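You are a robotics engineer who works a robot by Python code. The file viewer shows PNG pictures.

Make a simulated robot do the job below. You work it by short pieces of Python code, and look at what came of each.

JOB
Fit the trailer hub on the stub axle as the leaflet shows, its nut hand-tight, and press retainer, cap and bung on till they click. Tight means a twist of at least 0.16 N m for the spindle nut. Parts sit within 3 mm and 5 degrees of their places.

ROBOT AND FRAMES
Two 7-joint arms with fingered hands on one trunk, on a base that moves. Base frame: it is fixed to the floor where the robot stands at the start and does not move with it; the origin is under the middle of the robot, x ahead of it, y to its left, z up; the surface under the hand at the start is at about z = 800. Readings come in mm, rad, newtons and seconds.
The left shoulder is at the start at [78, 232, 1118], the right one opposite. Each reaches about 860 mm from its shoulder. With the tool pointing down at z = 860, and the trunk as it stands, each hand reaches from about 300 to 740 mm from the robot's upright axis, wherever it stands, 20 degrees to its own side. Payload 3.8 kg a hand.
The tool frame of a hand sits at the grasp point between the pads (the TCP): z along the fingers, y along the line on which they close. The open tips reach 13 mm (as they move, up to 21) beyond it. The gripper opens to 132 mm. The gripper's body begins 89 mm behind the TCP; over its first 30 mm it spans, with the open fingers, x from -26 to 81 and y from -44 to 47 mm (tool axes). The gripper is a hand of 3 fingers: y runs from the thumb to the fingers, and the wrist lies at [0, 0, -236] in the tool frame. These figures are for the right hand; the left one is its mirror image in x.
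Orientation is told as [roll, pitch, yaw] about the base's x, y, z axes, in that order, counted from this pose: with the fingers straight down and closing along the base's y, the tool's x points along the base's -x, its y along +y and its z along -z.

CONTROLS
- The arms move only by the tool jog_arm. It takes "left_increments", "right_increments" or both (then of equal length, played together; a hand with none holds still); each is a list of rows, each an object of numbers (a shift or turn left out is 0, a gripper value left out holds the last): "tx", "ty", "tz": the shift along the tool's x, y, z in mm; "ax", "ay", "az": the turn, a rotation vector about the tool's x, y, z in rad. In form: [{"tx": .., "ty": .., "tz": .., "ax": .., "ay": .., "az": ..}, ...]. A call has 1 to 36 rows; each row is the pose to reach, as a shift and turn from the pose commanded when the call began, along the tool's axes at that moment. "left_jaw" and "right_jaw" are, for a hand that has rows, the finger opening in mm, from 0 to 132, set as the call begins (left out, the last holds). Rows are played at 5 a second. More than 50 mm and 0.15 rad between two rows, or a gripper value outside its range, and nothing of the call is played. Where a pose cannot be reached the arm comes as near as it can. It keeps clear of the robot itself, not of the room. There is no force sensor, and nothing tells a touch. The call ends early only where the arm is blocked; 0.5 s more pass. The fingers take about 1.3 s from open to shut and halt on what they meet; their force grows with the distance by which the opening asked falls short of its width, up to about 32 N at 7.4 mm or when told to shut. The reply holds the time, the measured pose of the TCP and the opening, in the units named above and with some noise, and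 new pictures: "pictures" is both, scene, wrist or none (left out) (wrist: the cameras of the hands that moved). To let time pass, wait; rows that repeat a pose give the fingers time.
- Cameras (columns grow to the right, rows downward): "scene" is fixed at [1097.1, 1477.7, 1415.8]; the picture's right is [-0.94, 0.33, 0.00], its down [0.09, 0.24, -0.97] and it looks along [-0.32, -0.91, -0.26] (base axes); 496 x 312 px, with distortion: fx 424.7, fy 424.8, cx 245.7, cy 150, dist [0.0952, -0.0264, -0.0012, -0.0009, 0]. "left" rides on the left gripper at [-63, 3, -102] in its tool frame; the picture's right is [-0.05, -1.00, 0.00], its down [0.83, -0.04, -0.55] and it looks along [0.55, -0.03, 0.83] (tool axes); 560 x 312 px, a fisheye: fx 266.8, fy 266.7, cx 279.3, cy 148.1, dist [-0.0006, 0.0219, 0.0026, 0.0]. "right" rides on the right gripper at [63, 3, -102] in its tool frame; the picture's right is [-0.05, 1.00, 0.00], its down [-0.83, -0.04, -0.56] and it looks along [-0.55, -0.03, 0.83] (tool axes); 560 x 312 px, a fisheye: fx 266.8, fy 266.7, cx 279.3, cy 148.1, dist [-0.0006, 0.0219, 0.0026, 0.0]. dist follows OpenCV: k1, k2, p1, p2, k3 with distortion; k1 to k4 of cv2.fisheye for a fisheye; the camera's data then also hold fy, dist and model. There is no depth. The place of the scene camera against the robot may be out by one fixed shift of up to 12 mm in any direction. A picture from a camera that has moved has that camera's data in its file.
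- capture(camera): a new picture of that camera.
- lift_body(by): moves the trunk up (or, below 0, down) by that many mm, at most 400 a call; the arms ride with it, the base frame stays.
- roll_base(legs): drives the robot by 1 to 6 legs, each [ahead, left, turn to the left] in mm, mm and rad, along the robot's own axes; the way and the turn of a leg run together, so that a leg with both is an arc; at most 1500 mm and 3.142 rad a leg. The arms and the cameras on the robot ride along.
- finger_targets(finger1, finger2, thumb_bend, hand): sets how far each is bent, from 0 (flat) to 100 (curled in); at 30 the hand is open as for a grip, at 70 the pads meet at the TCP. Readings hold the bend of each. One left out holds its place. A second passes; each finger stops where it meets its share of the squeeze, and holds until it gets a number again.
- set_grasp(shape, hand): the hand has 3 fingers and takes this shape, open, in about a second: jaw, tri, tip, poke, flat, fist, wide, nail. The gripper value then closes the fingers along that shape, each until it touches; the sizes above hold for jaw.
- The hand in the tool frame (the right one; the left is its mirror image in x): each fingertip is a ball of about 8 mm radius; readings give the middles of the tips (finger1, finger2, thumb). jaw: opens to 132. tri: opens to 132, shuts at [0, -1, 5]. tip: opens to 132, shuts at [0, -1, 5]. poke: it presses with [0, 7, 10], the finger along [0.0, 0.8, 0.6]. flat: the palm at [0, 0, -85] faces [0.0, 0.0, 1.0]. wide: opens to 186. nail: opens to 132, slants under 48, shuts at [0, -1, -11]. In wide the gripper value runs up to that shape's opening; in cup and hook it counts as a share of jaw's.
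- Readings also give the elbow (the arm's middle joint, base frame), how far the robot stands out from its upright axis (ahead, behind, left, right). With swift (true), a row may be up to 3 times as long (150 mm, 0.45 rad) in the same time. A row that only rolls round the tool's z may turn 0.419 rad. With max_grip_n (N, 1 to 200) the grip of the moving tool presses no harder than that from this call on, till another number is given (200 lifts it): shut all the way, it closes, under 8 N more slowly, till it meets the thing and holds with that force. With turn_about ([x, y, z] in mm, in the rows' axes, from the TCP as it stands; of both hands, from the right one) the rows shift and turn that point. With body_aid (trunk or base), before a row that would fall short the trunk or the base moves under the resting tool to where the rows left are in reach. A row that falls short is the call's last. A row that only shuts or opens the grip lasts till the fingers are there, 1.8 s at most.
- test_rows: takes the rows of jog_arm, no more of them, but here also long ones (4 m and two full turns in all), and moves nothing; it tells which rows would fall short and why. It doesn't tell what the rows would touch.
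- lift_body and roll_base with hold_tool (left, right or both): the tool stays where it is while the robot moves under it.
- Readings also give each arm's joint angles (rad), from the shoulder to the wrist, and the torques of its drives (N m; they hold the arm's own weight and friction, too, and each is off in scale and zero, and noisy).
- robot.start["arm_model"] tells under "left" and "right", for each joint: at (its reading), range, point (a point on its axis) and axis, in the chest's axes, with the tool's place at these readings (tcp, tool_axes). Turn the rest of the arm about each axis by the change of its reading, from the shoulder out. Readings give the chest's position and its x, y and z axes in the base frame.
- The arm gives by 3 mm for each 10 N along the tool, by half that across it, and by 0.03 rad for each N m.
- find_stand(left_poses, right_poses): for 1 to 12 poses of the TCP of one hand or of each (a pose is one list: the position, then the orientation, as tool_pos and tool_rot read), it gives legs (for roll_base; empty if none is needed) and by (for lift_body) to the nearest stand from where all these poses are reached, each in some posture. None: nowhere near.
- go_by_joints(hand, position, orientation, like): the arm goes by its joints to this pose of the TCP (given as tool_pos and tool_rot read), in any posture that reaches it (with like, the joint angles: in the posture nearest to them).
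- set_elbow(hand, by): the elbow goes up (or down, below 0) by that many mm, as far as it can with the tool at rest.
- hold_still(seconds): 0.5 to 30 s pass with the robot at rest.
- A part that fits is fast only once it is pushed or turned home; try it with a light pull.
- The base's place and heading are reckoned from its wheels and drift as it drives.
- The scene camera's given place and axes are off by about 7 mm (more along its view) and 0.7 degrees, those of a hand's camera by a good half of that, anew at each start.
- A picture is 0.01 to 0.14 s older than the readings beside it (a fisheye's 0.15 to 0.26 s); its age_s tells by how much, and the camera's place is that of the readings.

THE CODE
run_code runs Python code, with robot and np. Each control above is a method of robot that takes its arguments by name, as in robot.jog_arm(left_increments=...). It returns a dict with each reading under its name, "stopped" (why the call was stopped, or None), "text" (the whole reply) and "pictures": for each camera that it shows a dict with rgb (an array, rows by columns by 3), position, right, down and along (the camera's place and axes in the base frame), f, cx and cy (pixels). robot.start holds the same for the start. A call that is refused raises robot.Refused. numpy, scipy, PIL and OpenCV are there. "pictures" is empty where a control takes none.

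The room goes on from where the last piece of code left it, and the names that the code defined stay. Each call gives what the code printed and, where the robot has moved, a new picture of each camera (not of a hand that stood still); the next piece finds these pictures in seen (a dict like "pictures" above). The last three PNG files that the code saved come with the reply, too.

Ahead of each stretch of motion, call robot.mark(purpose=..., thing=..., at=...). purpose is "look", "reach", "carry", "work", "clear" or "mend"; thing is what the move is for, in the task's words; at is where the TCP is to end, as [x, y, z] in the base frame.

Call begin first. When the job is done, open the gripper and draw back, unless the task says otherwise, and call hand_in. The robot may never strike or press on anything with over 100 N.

Request:
begin()

```text
The code runs in /workdir/runs/start0.
clock: 0.0
left_tool_pos: [356.7, 104.8, 1152.2]
left_tool_rot: [0.0, 0.001, 0.002]
left_width: 132.0
left_shape: jaw
left_bend: [30.0, 30.0, 30.0]
left_fingertips: [[-12.4, 74.0, 5.0], [12.2, 73.2, 5.1], [-0.2, -75.8, 3.9]]
left_joint angles: [2.391, 1.098, -1.068, 1.902, -0.908, 1.895, -0.051]
left_joint torques: [11.26, 0.97, 3.63, -2.26, -0.04, 0.04, -0.01]
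left_elbow: [319.3, 383.5, 1273.5]
right_tool_pos: [308.6, -207.9, 1243.8]
right_tool_rot: [-0.001, 0.001, -0.001]
right_width: 131.9
right_shape: jaw
right_bend: [30.0, 30.0, 30.0]
right_fingertips: [[12.1, 74.2, 5.5], [-11.9, 74.0, 5.2], [-0.5, -75.2, 3.9]]
right_joint angles: [0.374, 2.56, 0.801, 1.658, -0.476, 1.871, 2.409]
right_joint torques: [5.78, 4.72, 2.62, -4.27, 0.0, 0.04, -0.02]
right_elbow: [114.8, -401.7, 1365.7]
trunk travel left (down, up): [-400.0, 82.0]
robot x, y, heading: [-1.5, 0.0, 0.004]
stands out: [444.0, 280.0, 447.0, 483.0]
chest position: [34.4, 0.3, 1102.1]
chest axes: [[0.9148, 0.0, -0.4039], [0.0, 1.0, 0.0], [0.4039, 0.0, 0.9148]]
at 0 s; pictures: scene, right, left
```

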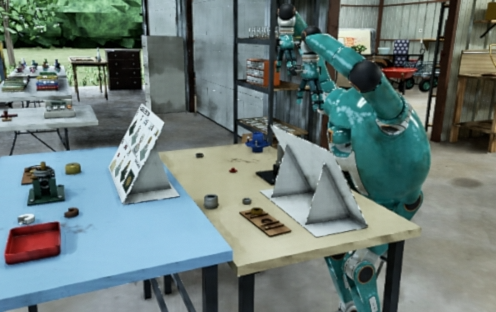

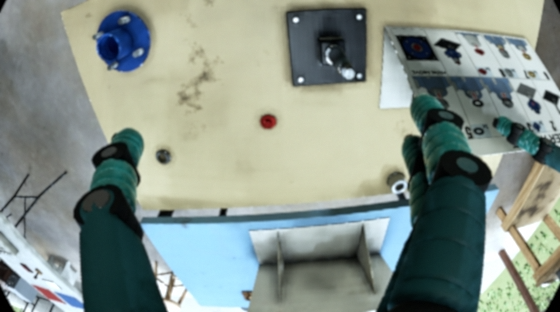

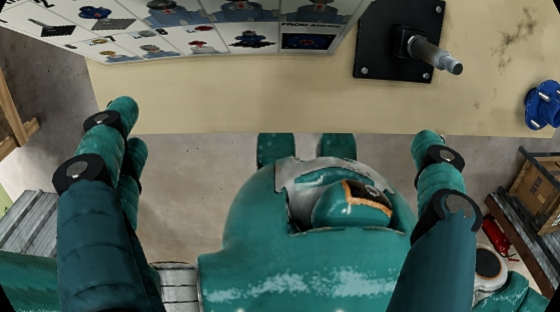

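```python
import numpy as np, cv2
from PIL import Image
print(robot.start.keys())
for k,v in robot.start['pictures'].items():
    print(k,{a:(b if a!='rgb' else b.shape) for a,b in v.items()})
print(robot.start['arm_model'])
def save(p,name,s=3,box=None,rot=0):
    im=p['rgb'] if isinstance(p,dict) else p
    if box: im=im[box[1]:box[3],box[0]:box[2]]
    im=cv2.resize(im,None,fx=s,fy=s,interpolation=cv2.INTER_CUBIC)
    if rot: im=np.rot90(im,rot)
    Image.fromarray(im).save(name)
P0=robot.start['pictures']
save(P0['scene'],'s.png',3);save(P0['right'],'r.png',3,rot=2);save(P0['left'],'l.png',3)
```

```text
dict_keys(['stopped', 'text', 'clock', 'left_tool_pos', 'left_tool_rot', 'left_width', 'left_shape', 'left_bend', 'left_fingertips', 'left_joint angles', 'left_joint torques', 'left_elbow', 'right_tool_pos', 'right_tool_rot', 'right_width', 'right_shape', 'right_bend', 'right_fingertips', 'right_joint angles', 'right_joint torques', 'right_elbow', 'trunk travel left (down, up)', 'robot x, y, heading', 'stands out', 'chest position', 'chest axes', 'pictures', 'arm_model'])
scene {'position': array([1097.1, 1477.7, 1415.8]), 'right': array([-0.9429,  0.333 ,  0.    ]), 'down': array([ 0.0862,  0.2442, -0.9659]), 'along': array([-0.3216, -0.9108, -0.2589]), 'f': 424.7, 'cx': 245.7, 'cy': 150.0, 'fy': 424.8, 'dist': array([ 0.0952, -0.0264, -0.0012, -0.0009,  0.    ]), 'model': 'radial', 'age_s': 0.099, 'rgb': (312, 496, 3)}
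right {'position': array([ 244.9, -202.4, 1345.3]), 'right': array([ 5.030e-02,  9.988e-01, -7.000e-04]), 'down': array([ 0.8299, -0.0415,  0.5564]), 'along': array([ 0.5557, -0.0286, -0.8309]), 'f': 266.8, 'cx': 279.3, 'cy': 148.1, 'fy': 266.7, 'dist': array([-0.0006,  0.0219,  0.0026,  0.    ]), 'model': 'fisheye', 'age_s': 0.213, 'rgb': (312, 560, 3)}
left {'position': array([ 420.1,  108.8, 1254.6]), 'right': array([ 5.450e-02, -9.985e-01,  7.000e-04]), 'down': array([-0.8299, -0.0449,  0.556 ]), 'along': array([-0.5551, -0.0309, -0.8312]), 'f': 266.8, 'cx': 279.3, 'cy': 148.1, 'fy': 266.7, 'dist': array([-0.0006,  0.0219,  0.0026,  0.    ]), 'model': 'fisheye', 'age_s': 0.233, 'rgb': (312, 560, 3)}
{'left': {'at': [2.3904, 1.09694, -1.06884, 1.90171, -0.90757, 1.8949, -0.05061], 'range': [[-1.15192, 2.96706], [-0.40143, 2.56563], [-2.56563, 2.56563], [0.03491, 2.51327], [-2.86234, 2.86234], [-2.00713, 2.00713], [-3.00197, 3.00197]], 'point': [[20.0, 173.9, 0.0], [33.9, 232.5, 33.7], [80.1, 284.0, 101.4], [190.0, 379.9, 276.1], [196.2, 296.8, 330.9], [179.4, 105.3, 394.1], [201.6, 105.3, 343.7]], 'axis': [[0.0, -0.9553, -0.2955], [-0.7309, -0.2017, 0.652], [-0.477, -0.5324, -0.6993], [0.8756, -0.2187, -0.4307], [0.0827, 0.9464, -0.3123], [0.9141, 0.0528, 0.4021], [-0.4027, 0.0008, 0.9153]], 'slides': [False, False, False, False, False, False, False], 'tcp': [274.6, 105.1, 177.7], 'tool_axes': [[-0.9153, -0.0022, -0.4027], [-0.0017, 1.0, -0.0016], [0.4027, -0.0008, -0.9153]]}, 'right': {'at': [0.37385, 2.56005, 0.80076, 1.65789, -0.47613, 1.87187, 2.40908], 'range': [[-1.15192, 2.96706], [-0.40143, 2.56563], [-2.56563, 2.56563], [0.03491, 2.51327], [-2.86234, 2.86234], [-2.00713, 2.00713], [-3.00197, 3.00197]], 'point': [[20.0, -173.9, 0.0], [27.5, -242.5, 1.3], [5.0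, -296.9, 78.1], [-34.2, -404.2, 275.0], [4.3, -351.4, 350.3], [98.2, -207.7, 457.5], [120.5, -207.7, 407.2]], 'axis': [[0.0, -0.9553, 0.2955], [-0.9309, -0.1079, -0.3489], [-0.2322, -0.5624, 0.7936], [-0.8645, 0.4933, 0.0966], [0.4643, 0.71, 0.5294], [-0.6801, 0.6687, -0.3005], [0.4042, 0.0001, -0.9147]], 'slides': [False, False, False, False, False, False, False], 'tcp': [193.8, -207.7, 241.3], 'tool_axes': [[-0.9147, -0.0001, -0.4042], [-0.0001, 1.0, 0.0], [0.4042, 0.0001, -0.9147]]}}
at 0 s; pictures: s.png, r.png, l.png
```

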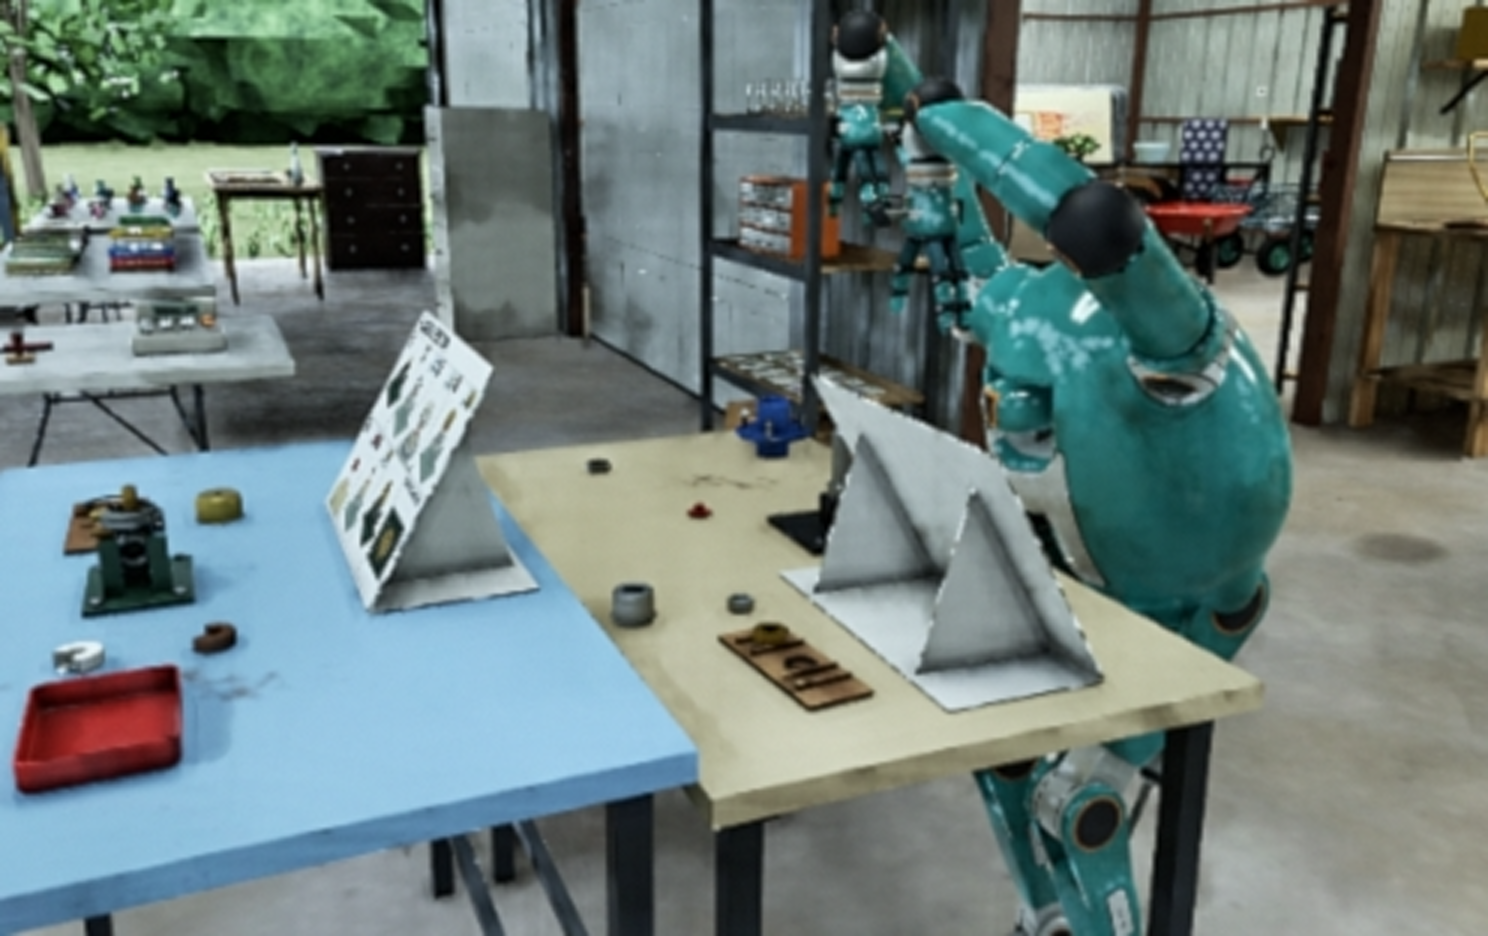

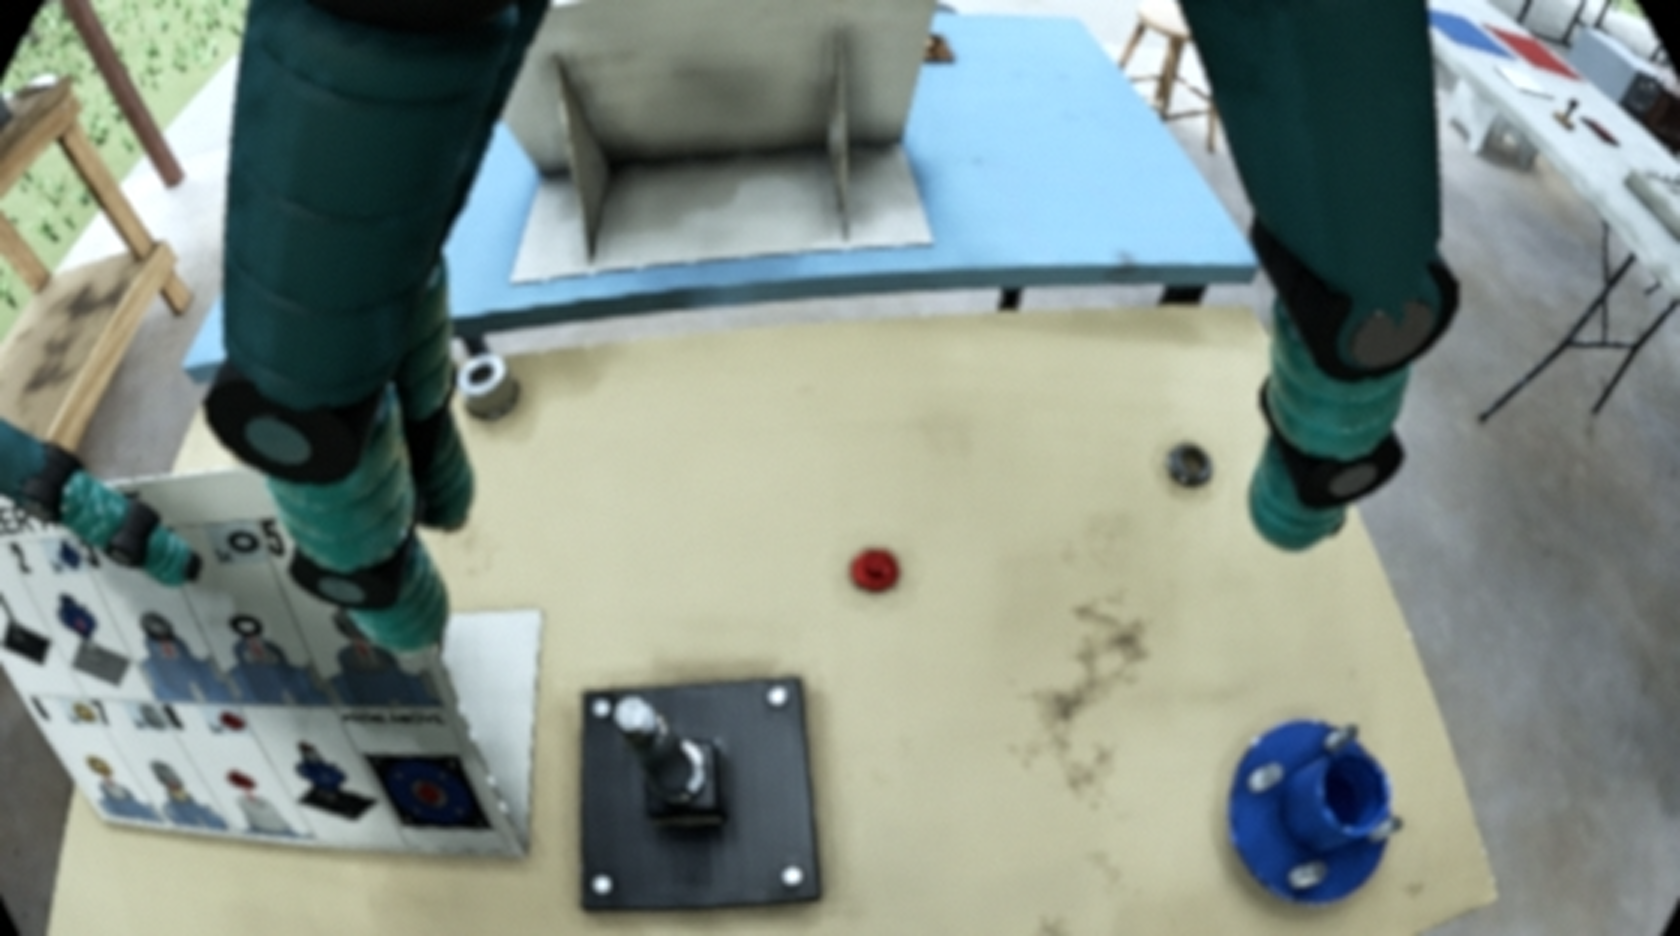

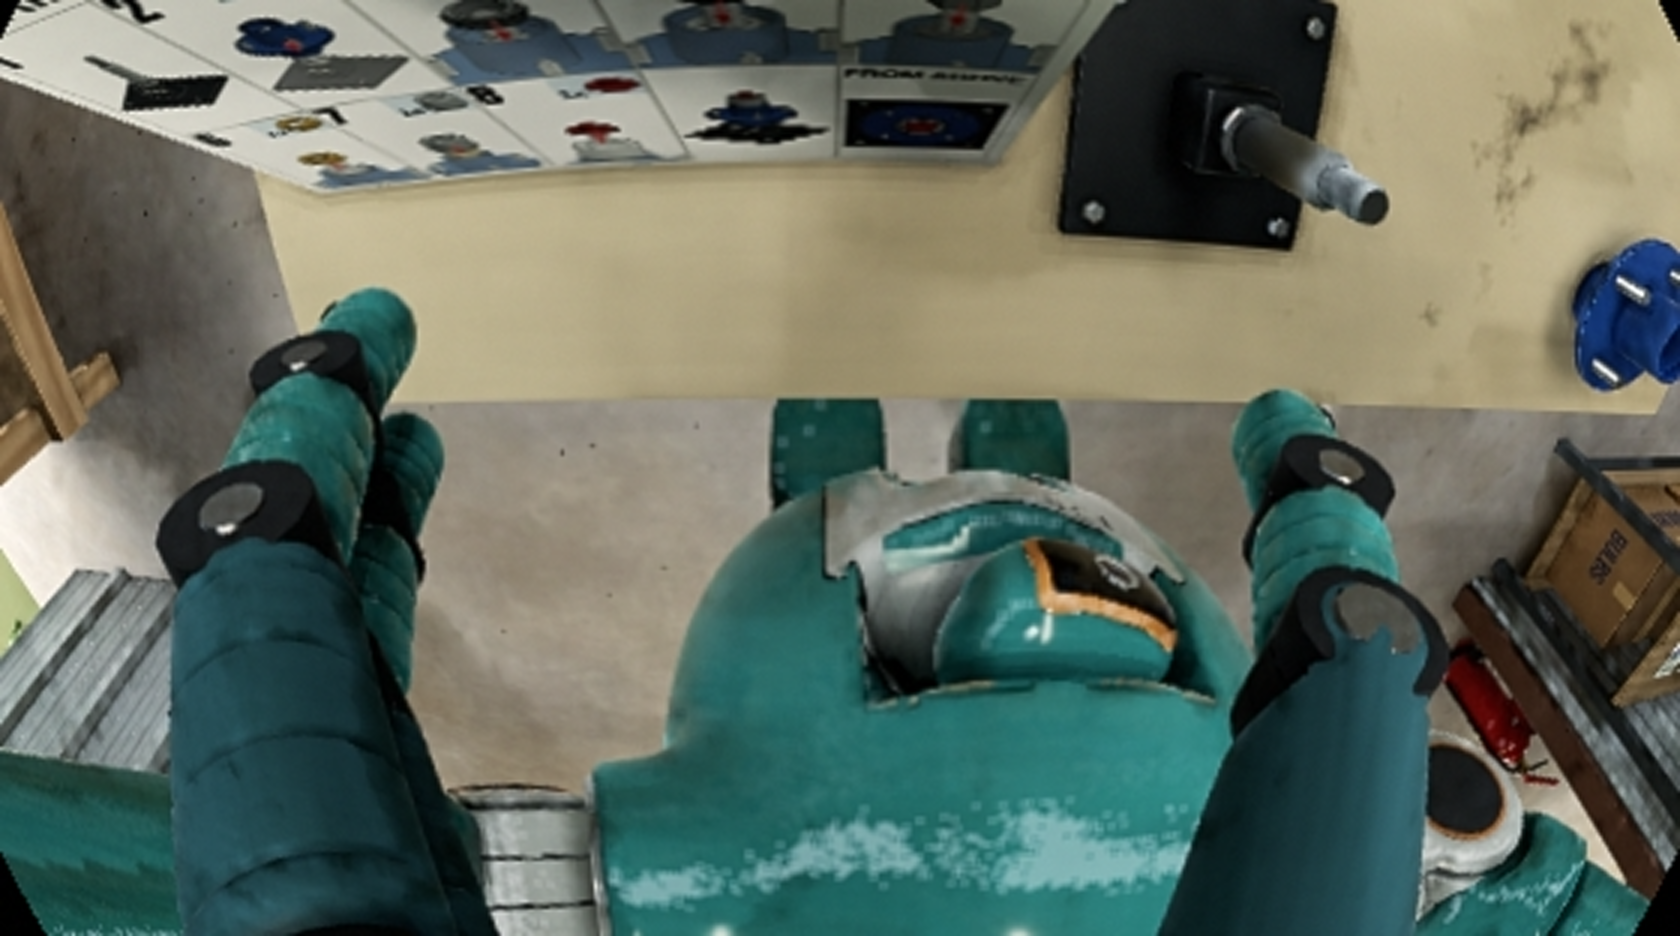

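```python
from scipy.spatial.transform import Rotation as Rot
def camR(p): return np.stack([p['right'],p['down'],p['along']],1)
def Kof(p): return np.array([[p['f'],0,p['cx']],[0,p['fy'],p['cy']],[0,0,1.]])
def proj(p,X):
    X=np.atleast_2d(np.array(X,float)); c=(X-p['position'])@camR(p)
    d=p['dist']
    if p['model']=='fisheye':
        r=np.hypot(c[:,0],c[:,1]); th=np.arctan2(r,c[:,2])
        td=th*(1+d[0]*th**2+d[1]*th**4+d[2]*th**6+d[3]*th**8)
        s=td/np.maximum(r,1e-9)
        return np.stack([p['cx']+p['f']*c[:,0]*s,p['cy']+p['fy']*c[:,1]*s],1)
    x=c[:,0]/c[:,2];y=c[:,1]/c[:,2];r2=x*x+y*y
    k=1+d[0]*r2+d[1]*r2**2+d[4]*r2**3
    xd=x*k+2*d[2]*x*y+d[3]*(r2+2*x*x); yd=y*k+d[2]*(r2+2*y*y)+2*d[3]*x*y
    return np.stack([p['cx']+p['f']*xd,p['cy']+p['fy']*yd],1)
def ray(p,uv):
    u,v=uv; d=p['dist']
    if p['model']=='fisheye':
        x=(u-p['cx'])/p['f'];y=(v-p['cy'])/p['fy'];td=np.hypot(x,y);th=td
        for i in range(30):
            f=th*(1+d[0]*th**2+d[1]*th**4+d[2]*th**6+d[3]*th**8)-td
            th-=f/(1+3*d[0]*th**2+5*d[1]*th**4+7*d[2]*th**6)
        s=np.sin(th)/max(td,1e-9); c=np.array([x*s,y*s,np.cos(th)])
    else:
        q=cv2.undistortPoints(np.array([[[u,v]]],float),Kof(p),np.array(d))[0,0]; c=np.array([q[0],q[1],1.]); c/=np.linalg.norm(c)
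    w=camR(p)@c
    return w/np.linalg.norm(w)
def onz(p,uv,z):
    r=ray(p,uv); return p['position']+r*(z-p['position'][2])/r[2]
def tri(obs):
    A=np.zeros((3,3));b=np.zeros(3)
    for p,uv in obs:
        r=ray(p,uv);M=np.eye(3)-np.outer(r,r);A+=M;b+=M@p['position']
    X=np.linalg.solve(A,b)
    return X,[np.round(proj(p,X)[0]-np.array(uv),1) for p,uv in obs]
def avg(cam,n=6):
    ps=[robot.capture(camera=cam)['pictures'][cam] for i in range(n)]
    p=dict(ps[-1]); p['rgb']=np.clip(np.mean([q['rgb'].astype(float) for q in ps],0)+.5,0,255).astype(np.uint8)
    for k in ['position','right','down','along']: p[k]=np.mean([q[k] for q in ps],0)
    return p
def warp(p,O,U,V,w,h,res):
    a,b=np.meshgrid(np.arange(int(w/res))*res,np.arange(int(h/res))*res)
    X=np.array(O,float)+a.reshape(-1,1)*np.array(U,float)+b.reshape(-1,1)*np.array(V,float)
    uv=proj(p,X).astype(np.float32).reshape(a.shape+(2,))
    return cv2.remap(p['rgb'],uv[...,0],uv[...,1],cv2.INTER_CUBIC)
np.set_printoptions(suppress=True,precision=2,linewidth=160)
A0={c:avg(c) for c in ['scene','left','right']}
def s3(x,y): return ((x+.5)/3-.5,(y+.5)/3-.5)
def s3r(x,y): return (559-((x+.5)/3-.5),311-((y+.5)/3-.5))
S,L,R_=A0['scene'],A0['left'],A0['right']
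print('axle top',tri([(L,s3(1373,206)),(R_,s3r(631,714))]))
print('bung',tri([(S,s3(699,511)),(R_,s3r(875,570))]))
print('ring',tri([(S,s3(598,466)),(R_,s3r(1189,465))]))
print('cap top',tri([(S,s3(633,590)),(R_,s3r(482,374))]))
print('hub top',tri([(S,s3(772,399)),(R_,s3r(1355,793))]))
for n,uv in dict(nut=(740,603),ret=(770,633),wash=(800,665),b1=(718,638),b2=(810,709),b3=(873,693),lf1=(781,573),lf2=(951,711),lf3=(1103,682)).items(): print(n,onz(S,s3(*uv),805))
print('leaflet bl',tri([(L,s3(322,193)),(R_,s3r(100,820))]),'br',tri([(L,s3(1000,163)),(R_,s3r(527,853))]))
print('tr',tri([(S,s3(815,377)),(R_,s3r(345,465))]))
save(S,'s.png',8,box=(185,115,385,250))
save(L,'l.png',4,box=(0,0,400,90))
save(R_,'r.png',7,box=(370,0,560,170),rot=2)
```

```text
axle top (array([ 364.25, -108.49,  981.92]), [array([-0.4,  0.4]), array([-0.2,  0.5])])
bung (array([ 534.73, -248.95,  828.79]), [array([3.1, 1.6]), array([-2.6,  6.6])])
ring (array([ 622.04, -531.61,  827.14]), [array([2.7, 2.4]), array([-2.3,  6.5])])
cap top (array([729.29,  91.71, 853.86]), [array([3. , 1.8]), array([-1.7,  4.4])])
hub top (array([ 310.9 , -522.99,  925.12]), [array([3.2, 1.4]), array([-3.3,  9.6])])
nut [586.34  38.56 805.  ]
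ret [584.47 141.61 805.  ]
wash [584.82 238.33 805.  ]
b1 [648.41 134.93 805.  ]
b2 [616.24 343.35 805.  ]
b3 [537.33 330.66 805.  ]
lf1 [497.13 -45.72 805.  ]
lf2 [478.38 395.71 805.  ]
lf3 [286.81 386.78 805.  ]
leaflet bl (array([296.28, 444.97, 795.72]), [array([ 0., -0.]), array([ 0.1, -0. ])]) br (array([318.01,   9.9 , 801.35]), [array([-0.1,  0.1]), array([-0. ,  0.1])])
tr (array([ 461.99,   14.85, 1082.12]), [array([3.6, 1.2]), array([-4.6,  9.1])])
at 0 s; pictures: s.png, l.png, r.png
```

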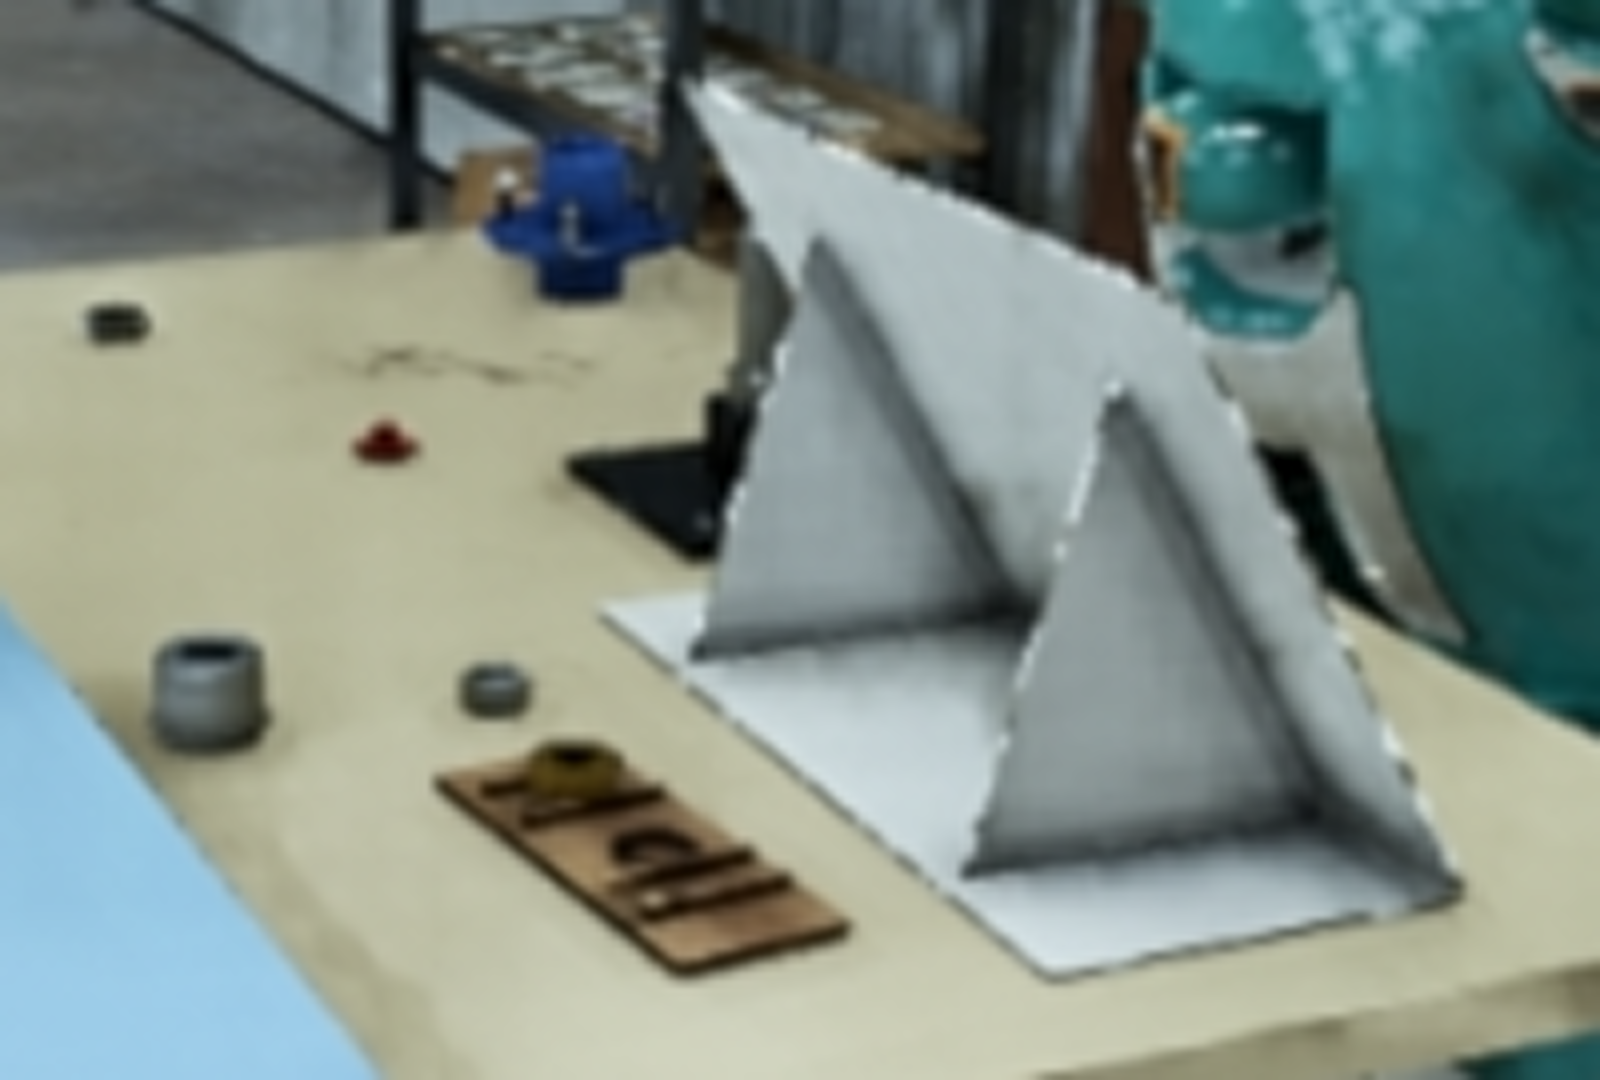

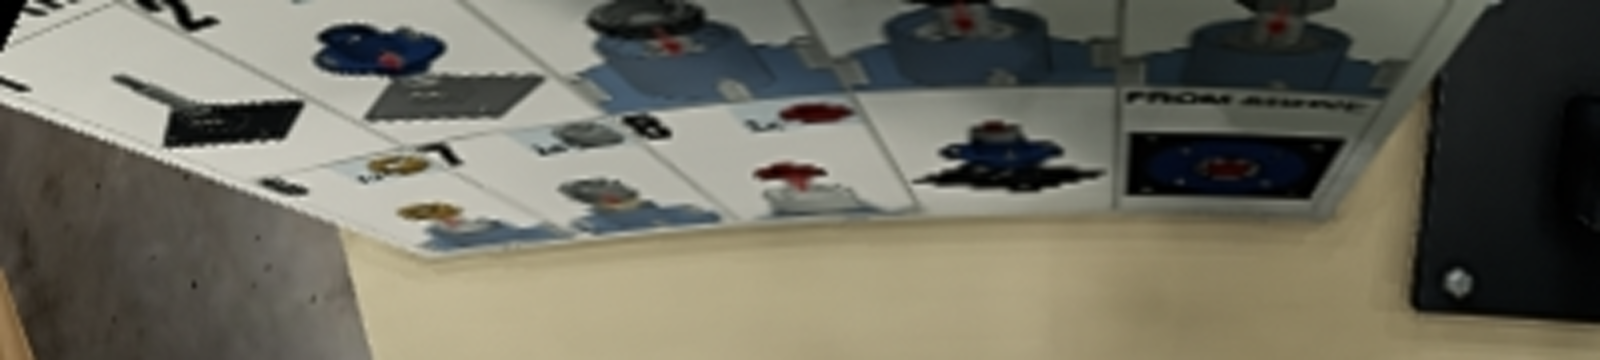

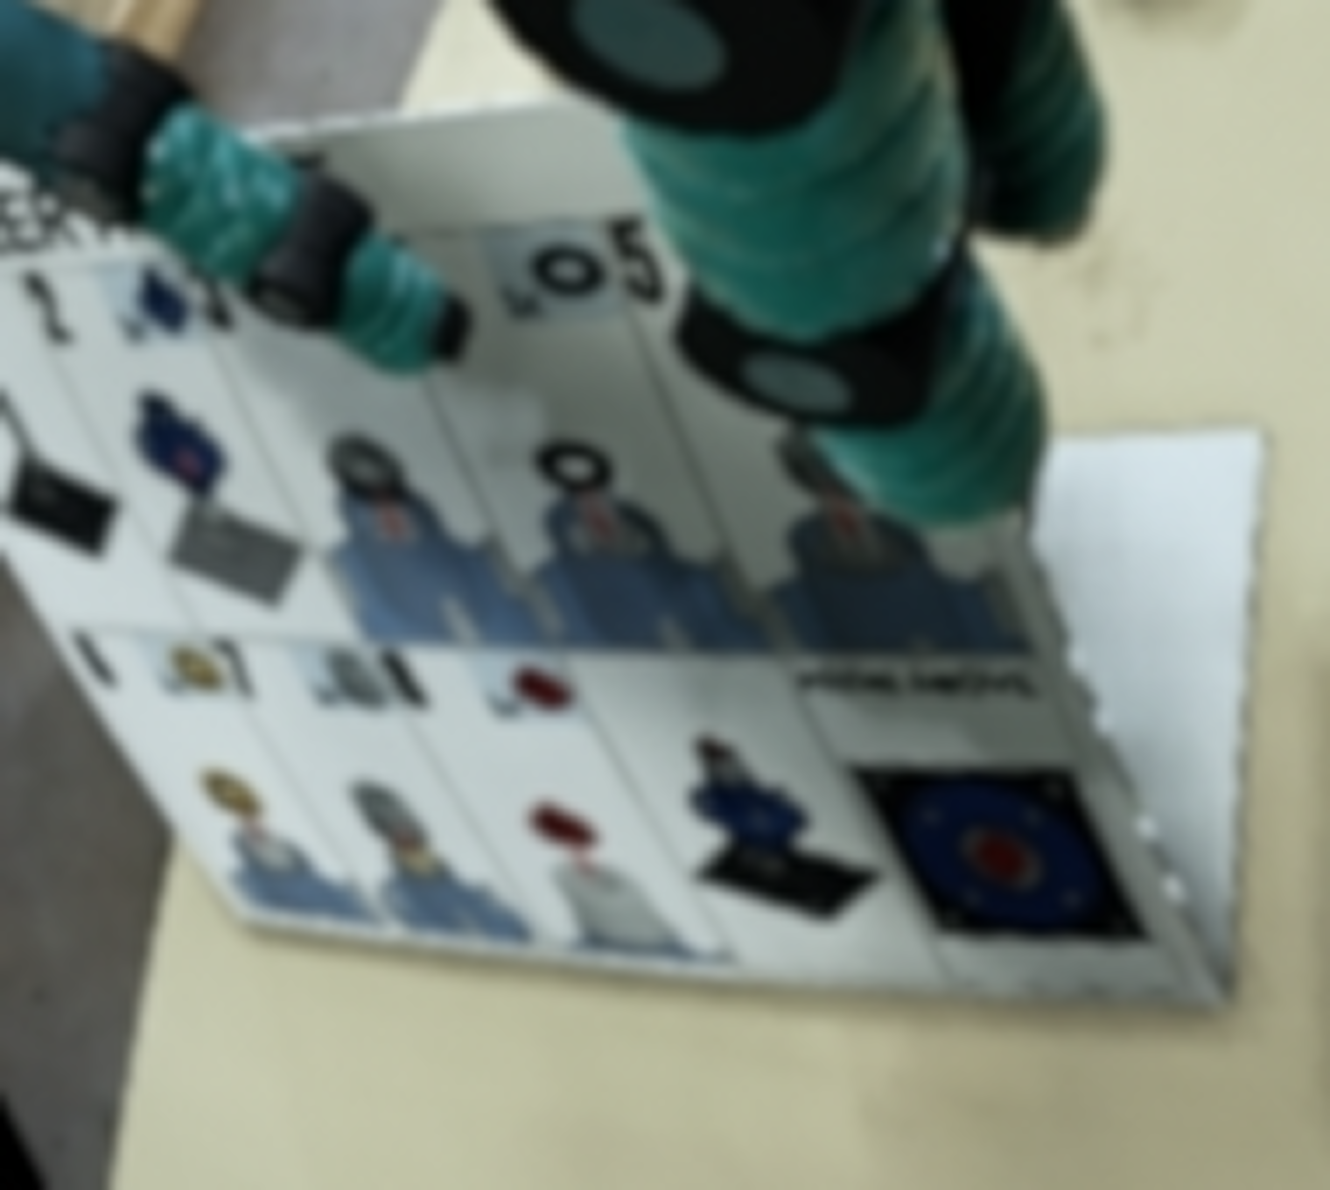

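```python
bl=np.array([296.3,445,800]);br=np.array([318,9.9,800])
U=(br-bl)/np.linalg.norm(br-bl); n=np.array([-U[1],U[0],0])
print(n)
for deg in [30]:
    up=n*np.sin(np.radians(deg))+np.array([0,0,np.cos(np.radians(deg))])
    O=bl+up*340-U*10
    a=warp(L,O,U,-up,460,350,0.5); b=warp(R_,O,U,-up,460,350,0.5)
    Image.fromarray(np.hstack([a,b])).save('l.png')
a=warp(R_,[800,500,800],[0,-1,0],[-1,0,0],1250,650,1)
Image.fromarray(a).save('r.png')
a=warp(S,[800,500,800],[0,-1,0],[-1,0,0],1250,650,1)
Image.fromarray(a).save('s.png')
```

```text
[1.   0.05 0.  ]
at 0 s; pictures: l.png, r.png, s.png
```

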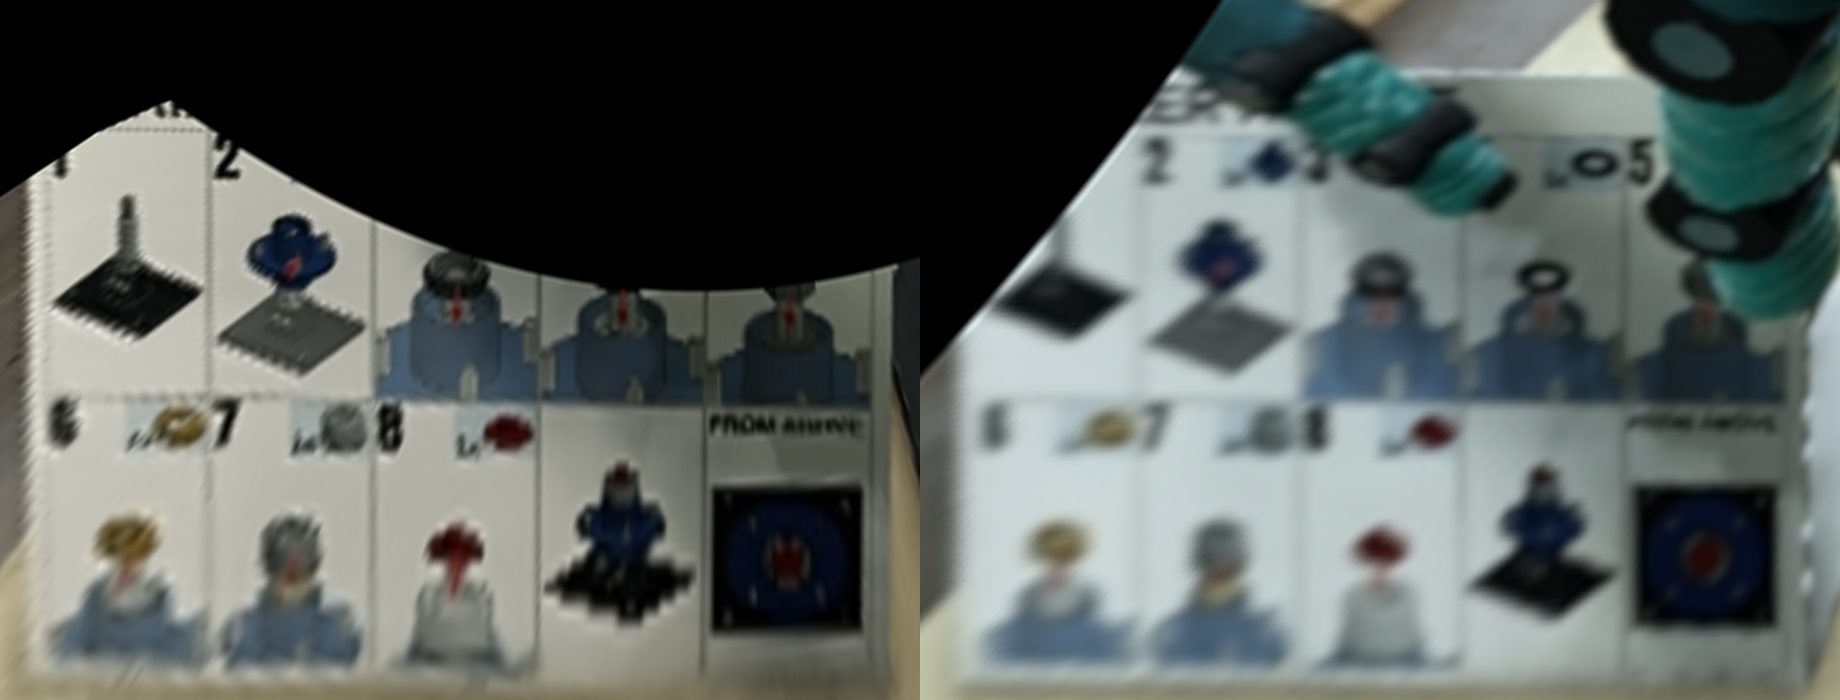

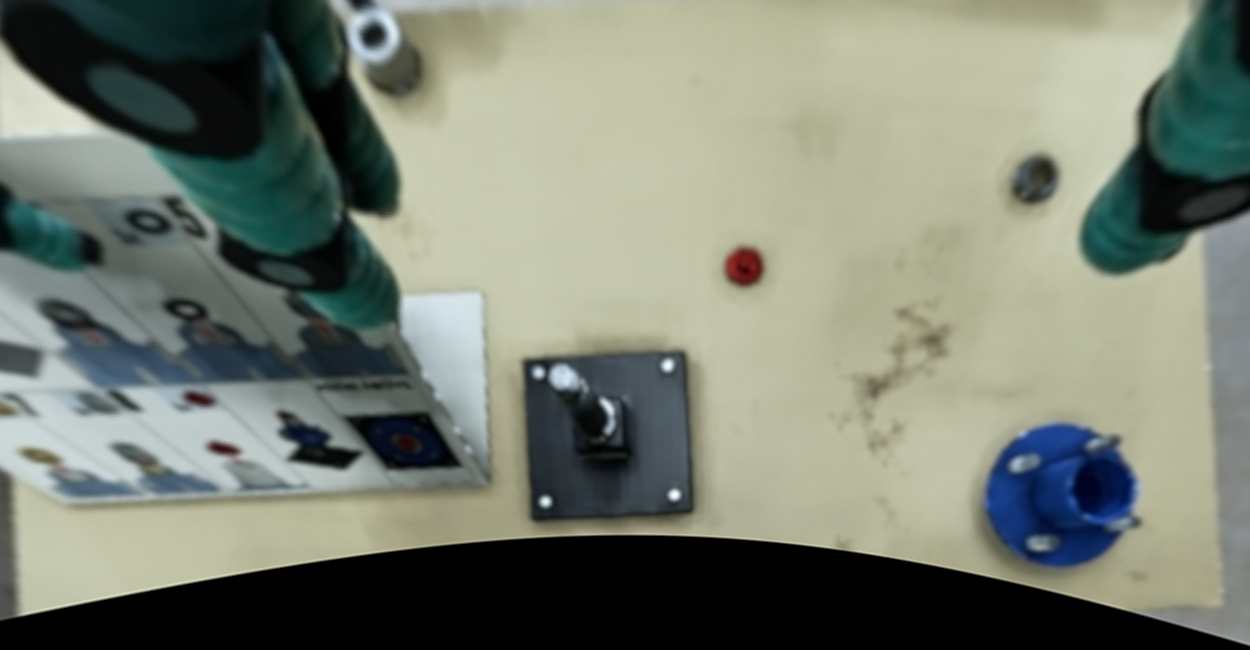

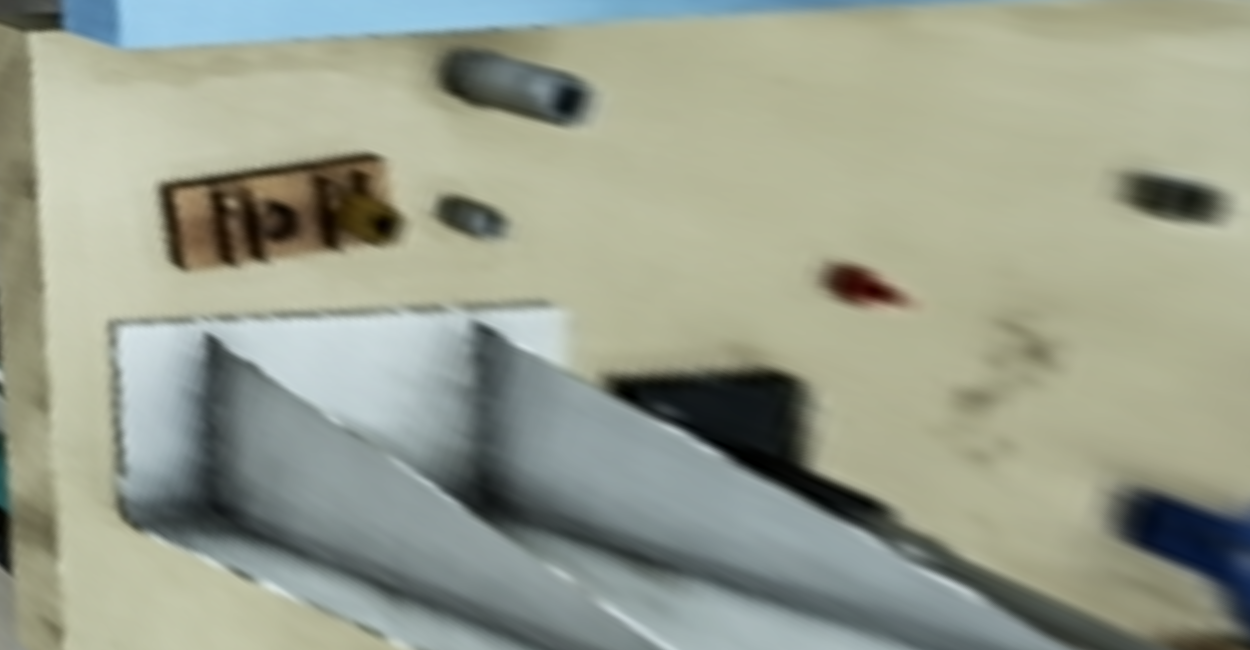

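```python
rs=[robot.capture(camera='left') for i in range(8)]
print(rs[0].keys())
for k in ['left_tool_pos','left_tool_rot','right_tool_pos','right_tool_rot','right_joint torques','left_joint torques']:
    if k in rs[0]: print(k,np.mean([r[k] for r in rs],0),np.std([r[k] for r in rs],0))
def crop(p,c,half,s,marks=None,grid=True,gamma=1.0):
    x0=int(round(c[0]))-half;y0=int(round(c[1]))-half
    M=np.array([[s,0,-x0*s+(s-1)/2],[0,s,-y0*s+(s-1)/2]],float)
    im=cv2.warpAffine(p['rgb'],M,(2*half*s,2*half*s),flags=cv2.INTER_CUBIC)
    if gamma!=1: im=(255*(im/255.)**gamma).astype(np.uint8)
    im=np.ascontiguousarray(im)
    if grid:
        st=10 if half<70 else 20
        for x in range((x0//st+1)*st,x0+2*half,st):
            X=int((x-x0)*s+(s-1)/2);cv2.line(im,(X,0),(X,8),(255,0,255),1);cv2.putText(im,str(x),(X-12,20),0,0.4,(255,0,255),1)
        for y in range((y0//st+1)*st,y0+2*half,st):
            Y=int((y-y0)*s+(s-1)/2);cv2.line(im,(0,Y),(8,Y),(255,0,255),1);cv2.putText(im,str(y),(10,Y+4),0,0.4,(255,0,255),1)
    for m in (marks or []):
        col=(255,0,0)
        if isinstance(m,tuple): m,col=m
        for u,v in np.atleast_2d(m):
            cv2.circle(im,(int(round(((u-x0)*s+(s-1)/2)*8)),int(round(((v-y0)*s+(s-1)/2)*8))),8,col,-1,cv2.LINE_AA,3)
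    return im
def show(ims,name):
    h=max(i.shape[0] for i in ims)
    Image.fromarray(np.hstack([np.pad(i,((0,h-i.shape[0]),(0,4),(0,0))) for i in ims])).save(name)
def circ(c,r,n=48,ax=None):
    t=np.linspace(0,2*np.pi,n,endpoint=False)
    Q=np.stack([r*np.cos(t),r*np.sin(t),0*t],1)
    if ax is not None: Q=Q@ax.T
    return np.array(c,float)+Q
show([crop(R_,(122,41),40,8,gamma=.7),crop(L,(530,105),40,8,gamma=.7),crop(S,(257,142),20,16,gamma=.7)],'a.png')
show([crop(L,(428,50),45,10,gamma=.6),crop(R_,(335,58),45,10,gamma=.6)],'b.png')
```

```text
dict_keys(['stopped', 'text', 'taken', 'pictures'])
at 0 s; pictures: a.png, b.png
```

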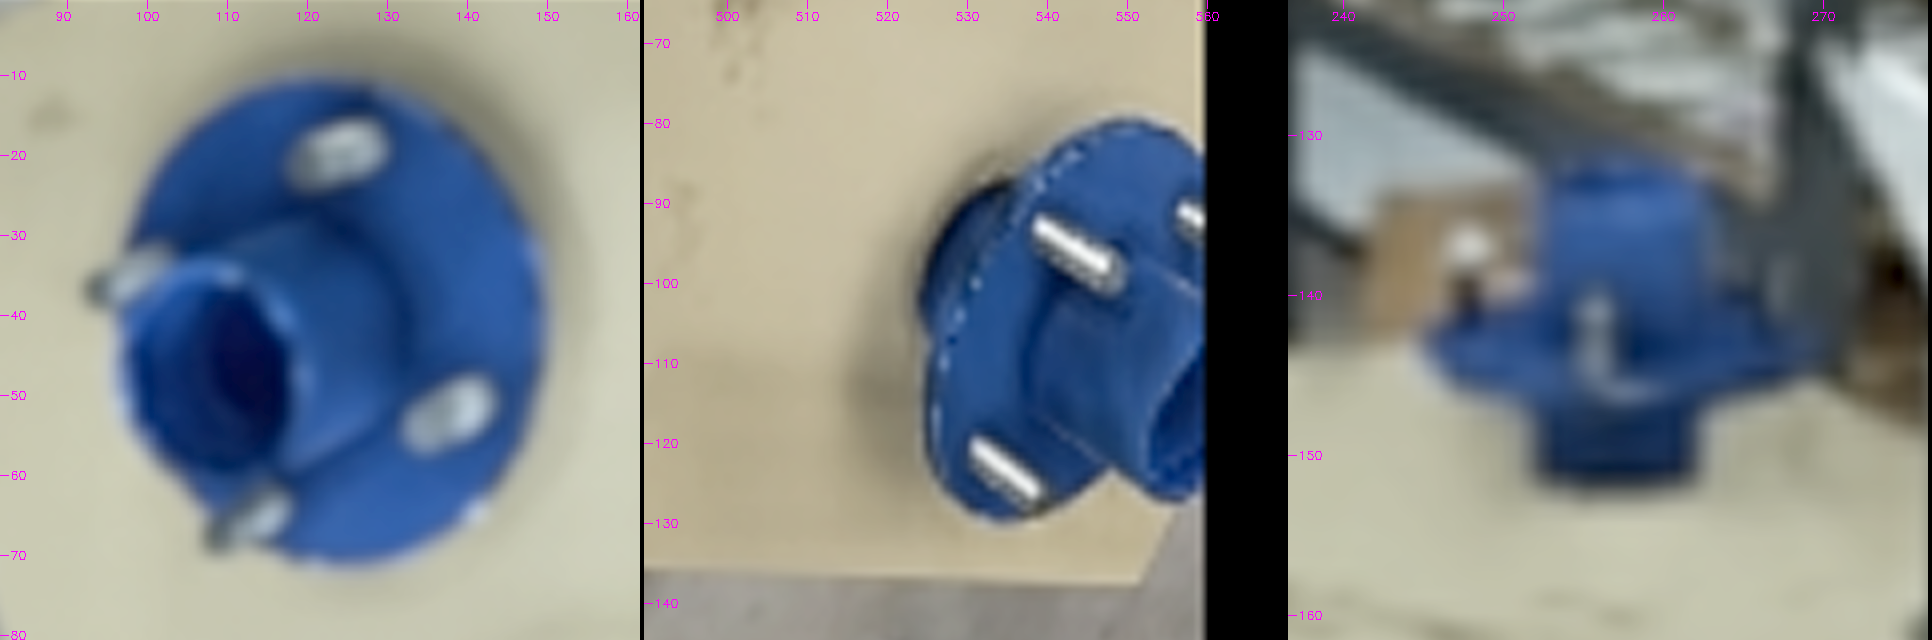

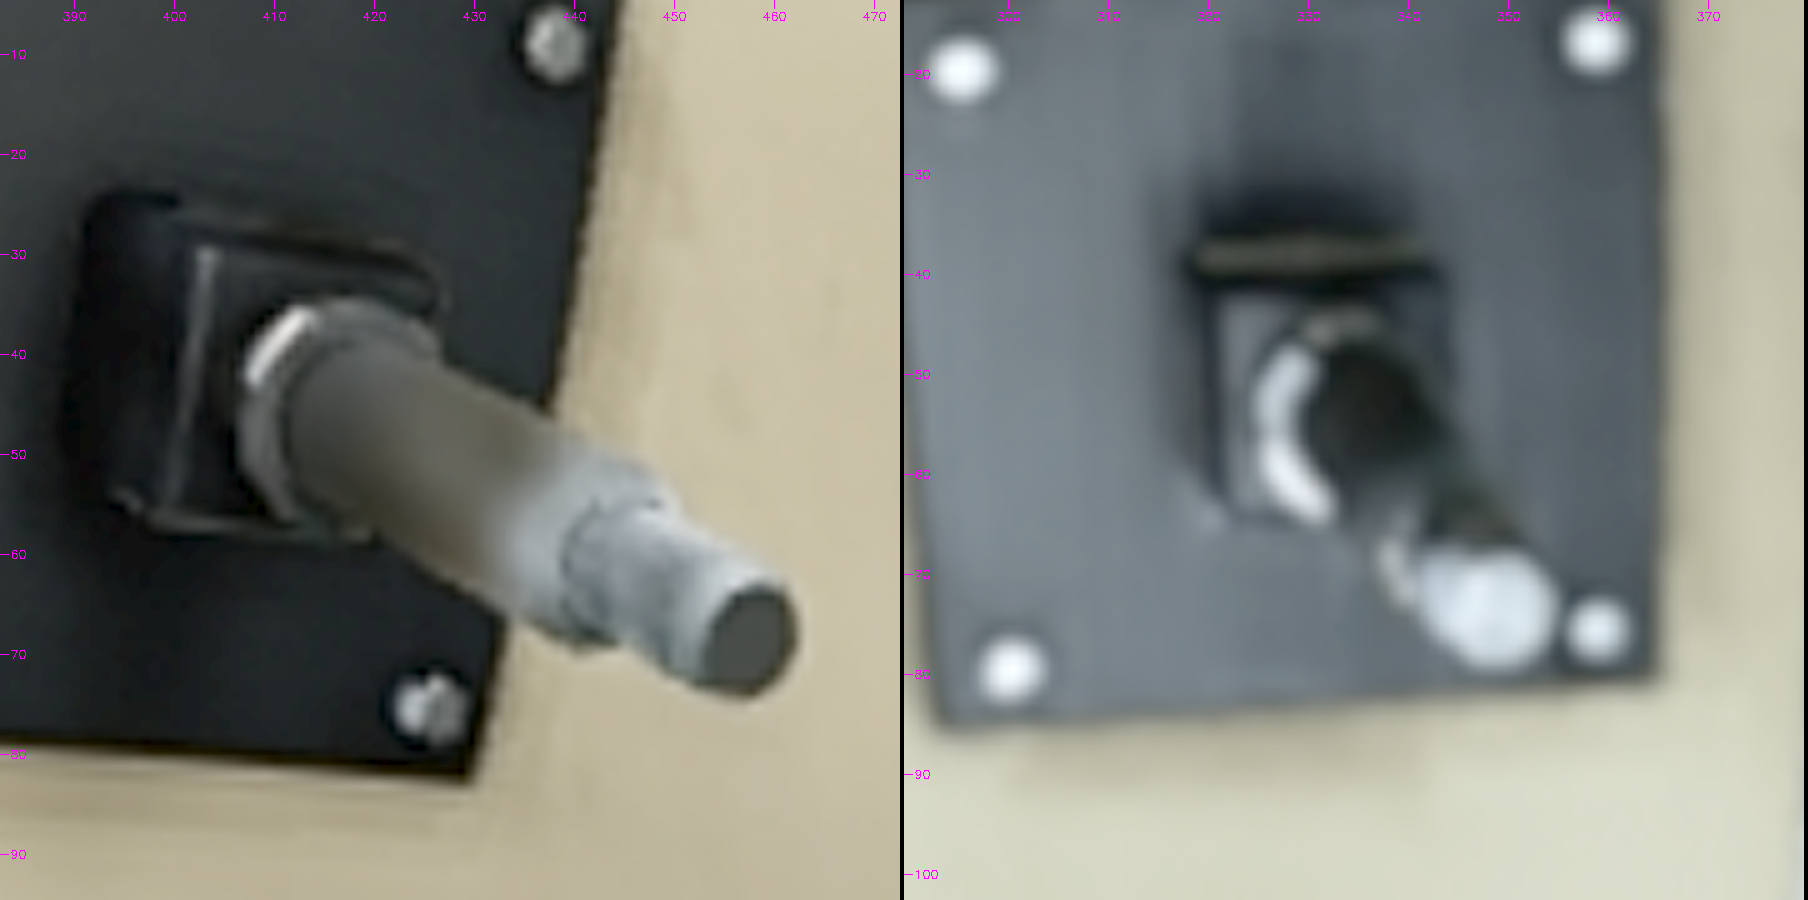

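```python
r=robot.capture(camera='left');print(r['text'],r['taken'])
ps=[robot.capture(camera='right')['pictures']['right'] for i in range(10)]
print(np.std([p['position'] for p in ps],0),np.std([p['along'] for p in ps],0)*1000)
def cl(x,y,c=(428,50),half=45,s=10,off=0): return (c[0]-half+(x-off-(s-1)/2)/s, c[1]-half+(y-(s-1)/2)/s)
print('axle top',tri([(L,cl(748,641)),(R_,cl(1501,610,(335,58),45,10,904))]))
print('bolt fr',tri([(L,cl(555,44)),(R_,cl(1011,668,(335,58),45,10,904))]))
print('bolt nr',tri([(L,cl(433,709)),(R_,cl(963,70,(335,58),45,10,904))]))
print('bolt nl',tri([(L,s3(1093,212)),(R_,cl(1597,41,(335,58),45,10,904))]))
print('corner nr',tri([(L,cl(474,783)),(R_,s3r(821,899))]))
print('corner nl',tri([(L,s3(1059,232)),(R_,s3r(583,910))]))
print('stud1',tri([(L,cl(1108,272,(530,105),40,8,644)),(R_,cl(425,430,(122,41),40,8))]))
print('stud2',tri([(L,cl(1030,495,(530,105),40,8,644)),(R_,cl(310,168,(122,41),40,8))]))
print('table corner',tri([(L,cl(1140,585,(530,105),40,8,644)),(R_,s3r(1497,900))]))
for z in [895,905]: print(z,onz(R_,(107.5,46.5),z),onz(R_,(107.5,33),z),onz(R_,(107.5,60),z))
for z in [845,850]: print(z,onz(R_,(123,41),z),onz(R_,(123,10.5),z),onz(R_,(125,71.5),z))
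```

```text
taken 
[0. 0. 0.] [0. 0. 0.]
axle top (array([ 364.17, -108.2 ,  982.62]), [array([-0.3,  0.3]), array([-0.2,  0.4])])
bolt fr (array([ 431.32, -168.49,  812.03]), [array([-0.3,  0.3]), array([-0.1,  0.3])])
bolt nr (array([ 304.35, -174.61,  812.55]), [array([-0.1,  0.1]), array([-0. ,  0.1])])
bolt nl (array([297.39, -48.  , 811.54]), [array([ 0.1, -0.2]), array([ 0.1, -0.1])])
corner nr (array([ 288.74, -192.86,  805.69]), [array([-0.2,  0.2]), array([-0.1,  0.3])])
corner nl (array([279.62, -32.47, 801.25]), [array([ 0.2, -0.2]), array([ 0.1, -0.2])])
stud1 (array([ 327.86, -488.95,  872.19]), [array([-0.1,  0. ]), array([-0. ,  0.1])])
stud2 (array([ 256.82, -506.96,  868.9 ]), [array([ 0.3, -0.2]), array([ 0.1, -0.5])])
table corner (array([ 194.28, -726.8 ,  795.4 ]), [array([-0.5,  0.4]), array([-0.2,  0.9])])
895 [ 297.6  -532.31  895.  ] [ 271.99 -524.88  895.  ] [ 323.86 -540.53  895.  ]
905 [ 296.43 -524.98  905.  ] [ 271.39 -517.72  905.  ] [ 322.11 -533.02  905.  ]
845 [ 299.5  -526.36  845.  ] [ 237.43 -511.38  845.  ] [ 365.62 -539.95  845.  ]
850 [ 298.96 -523.12  850.  ] [ 237.51 -508.29  850.  ] [ 364.42 -536.57  850.  ]
at 0 s; pictures: none, as the robot has not moved
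```

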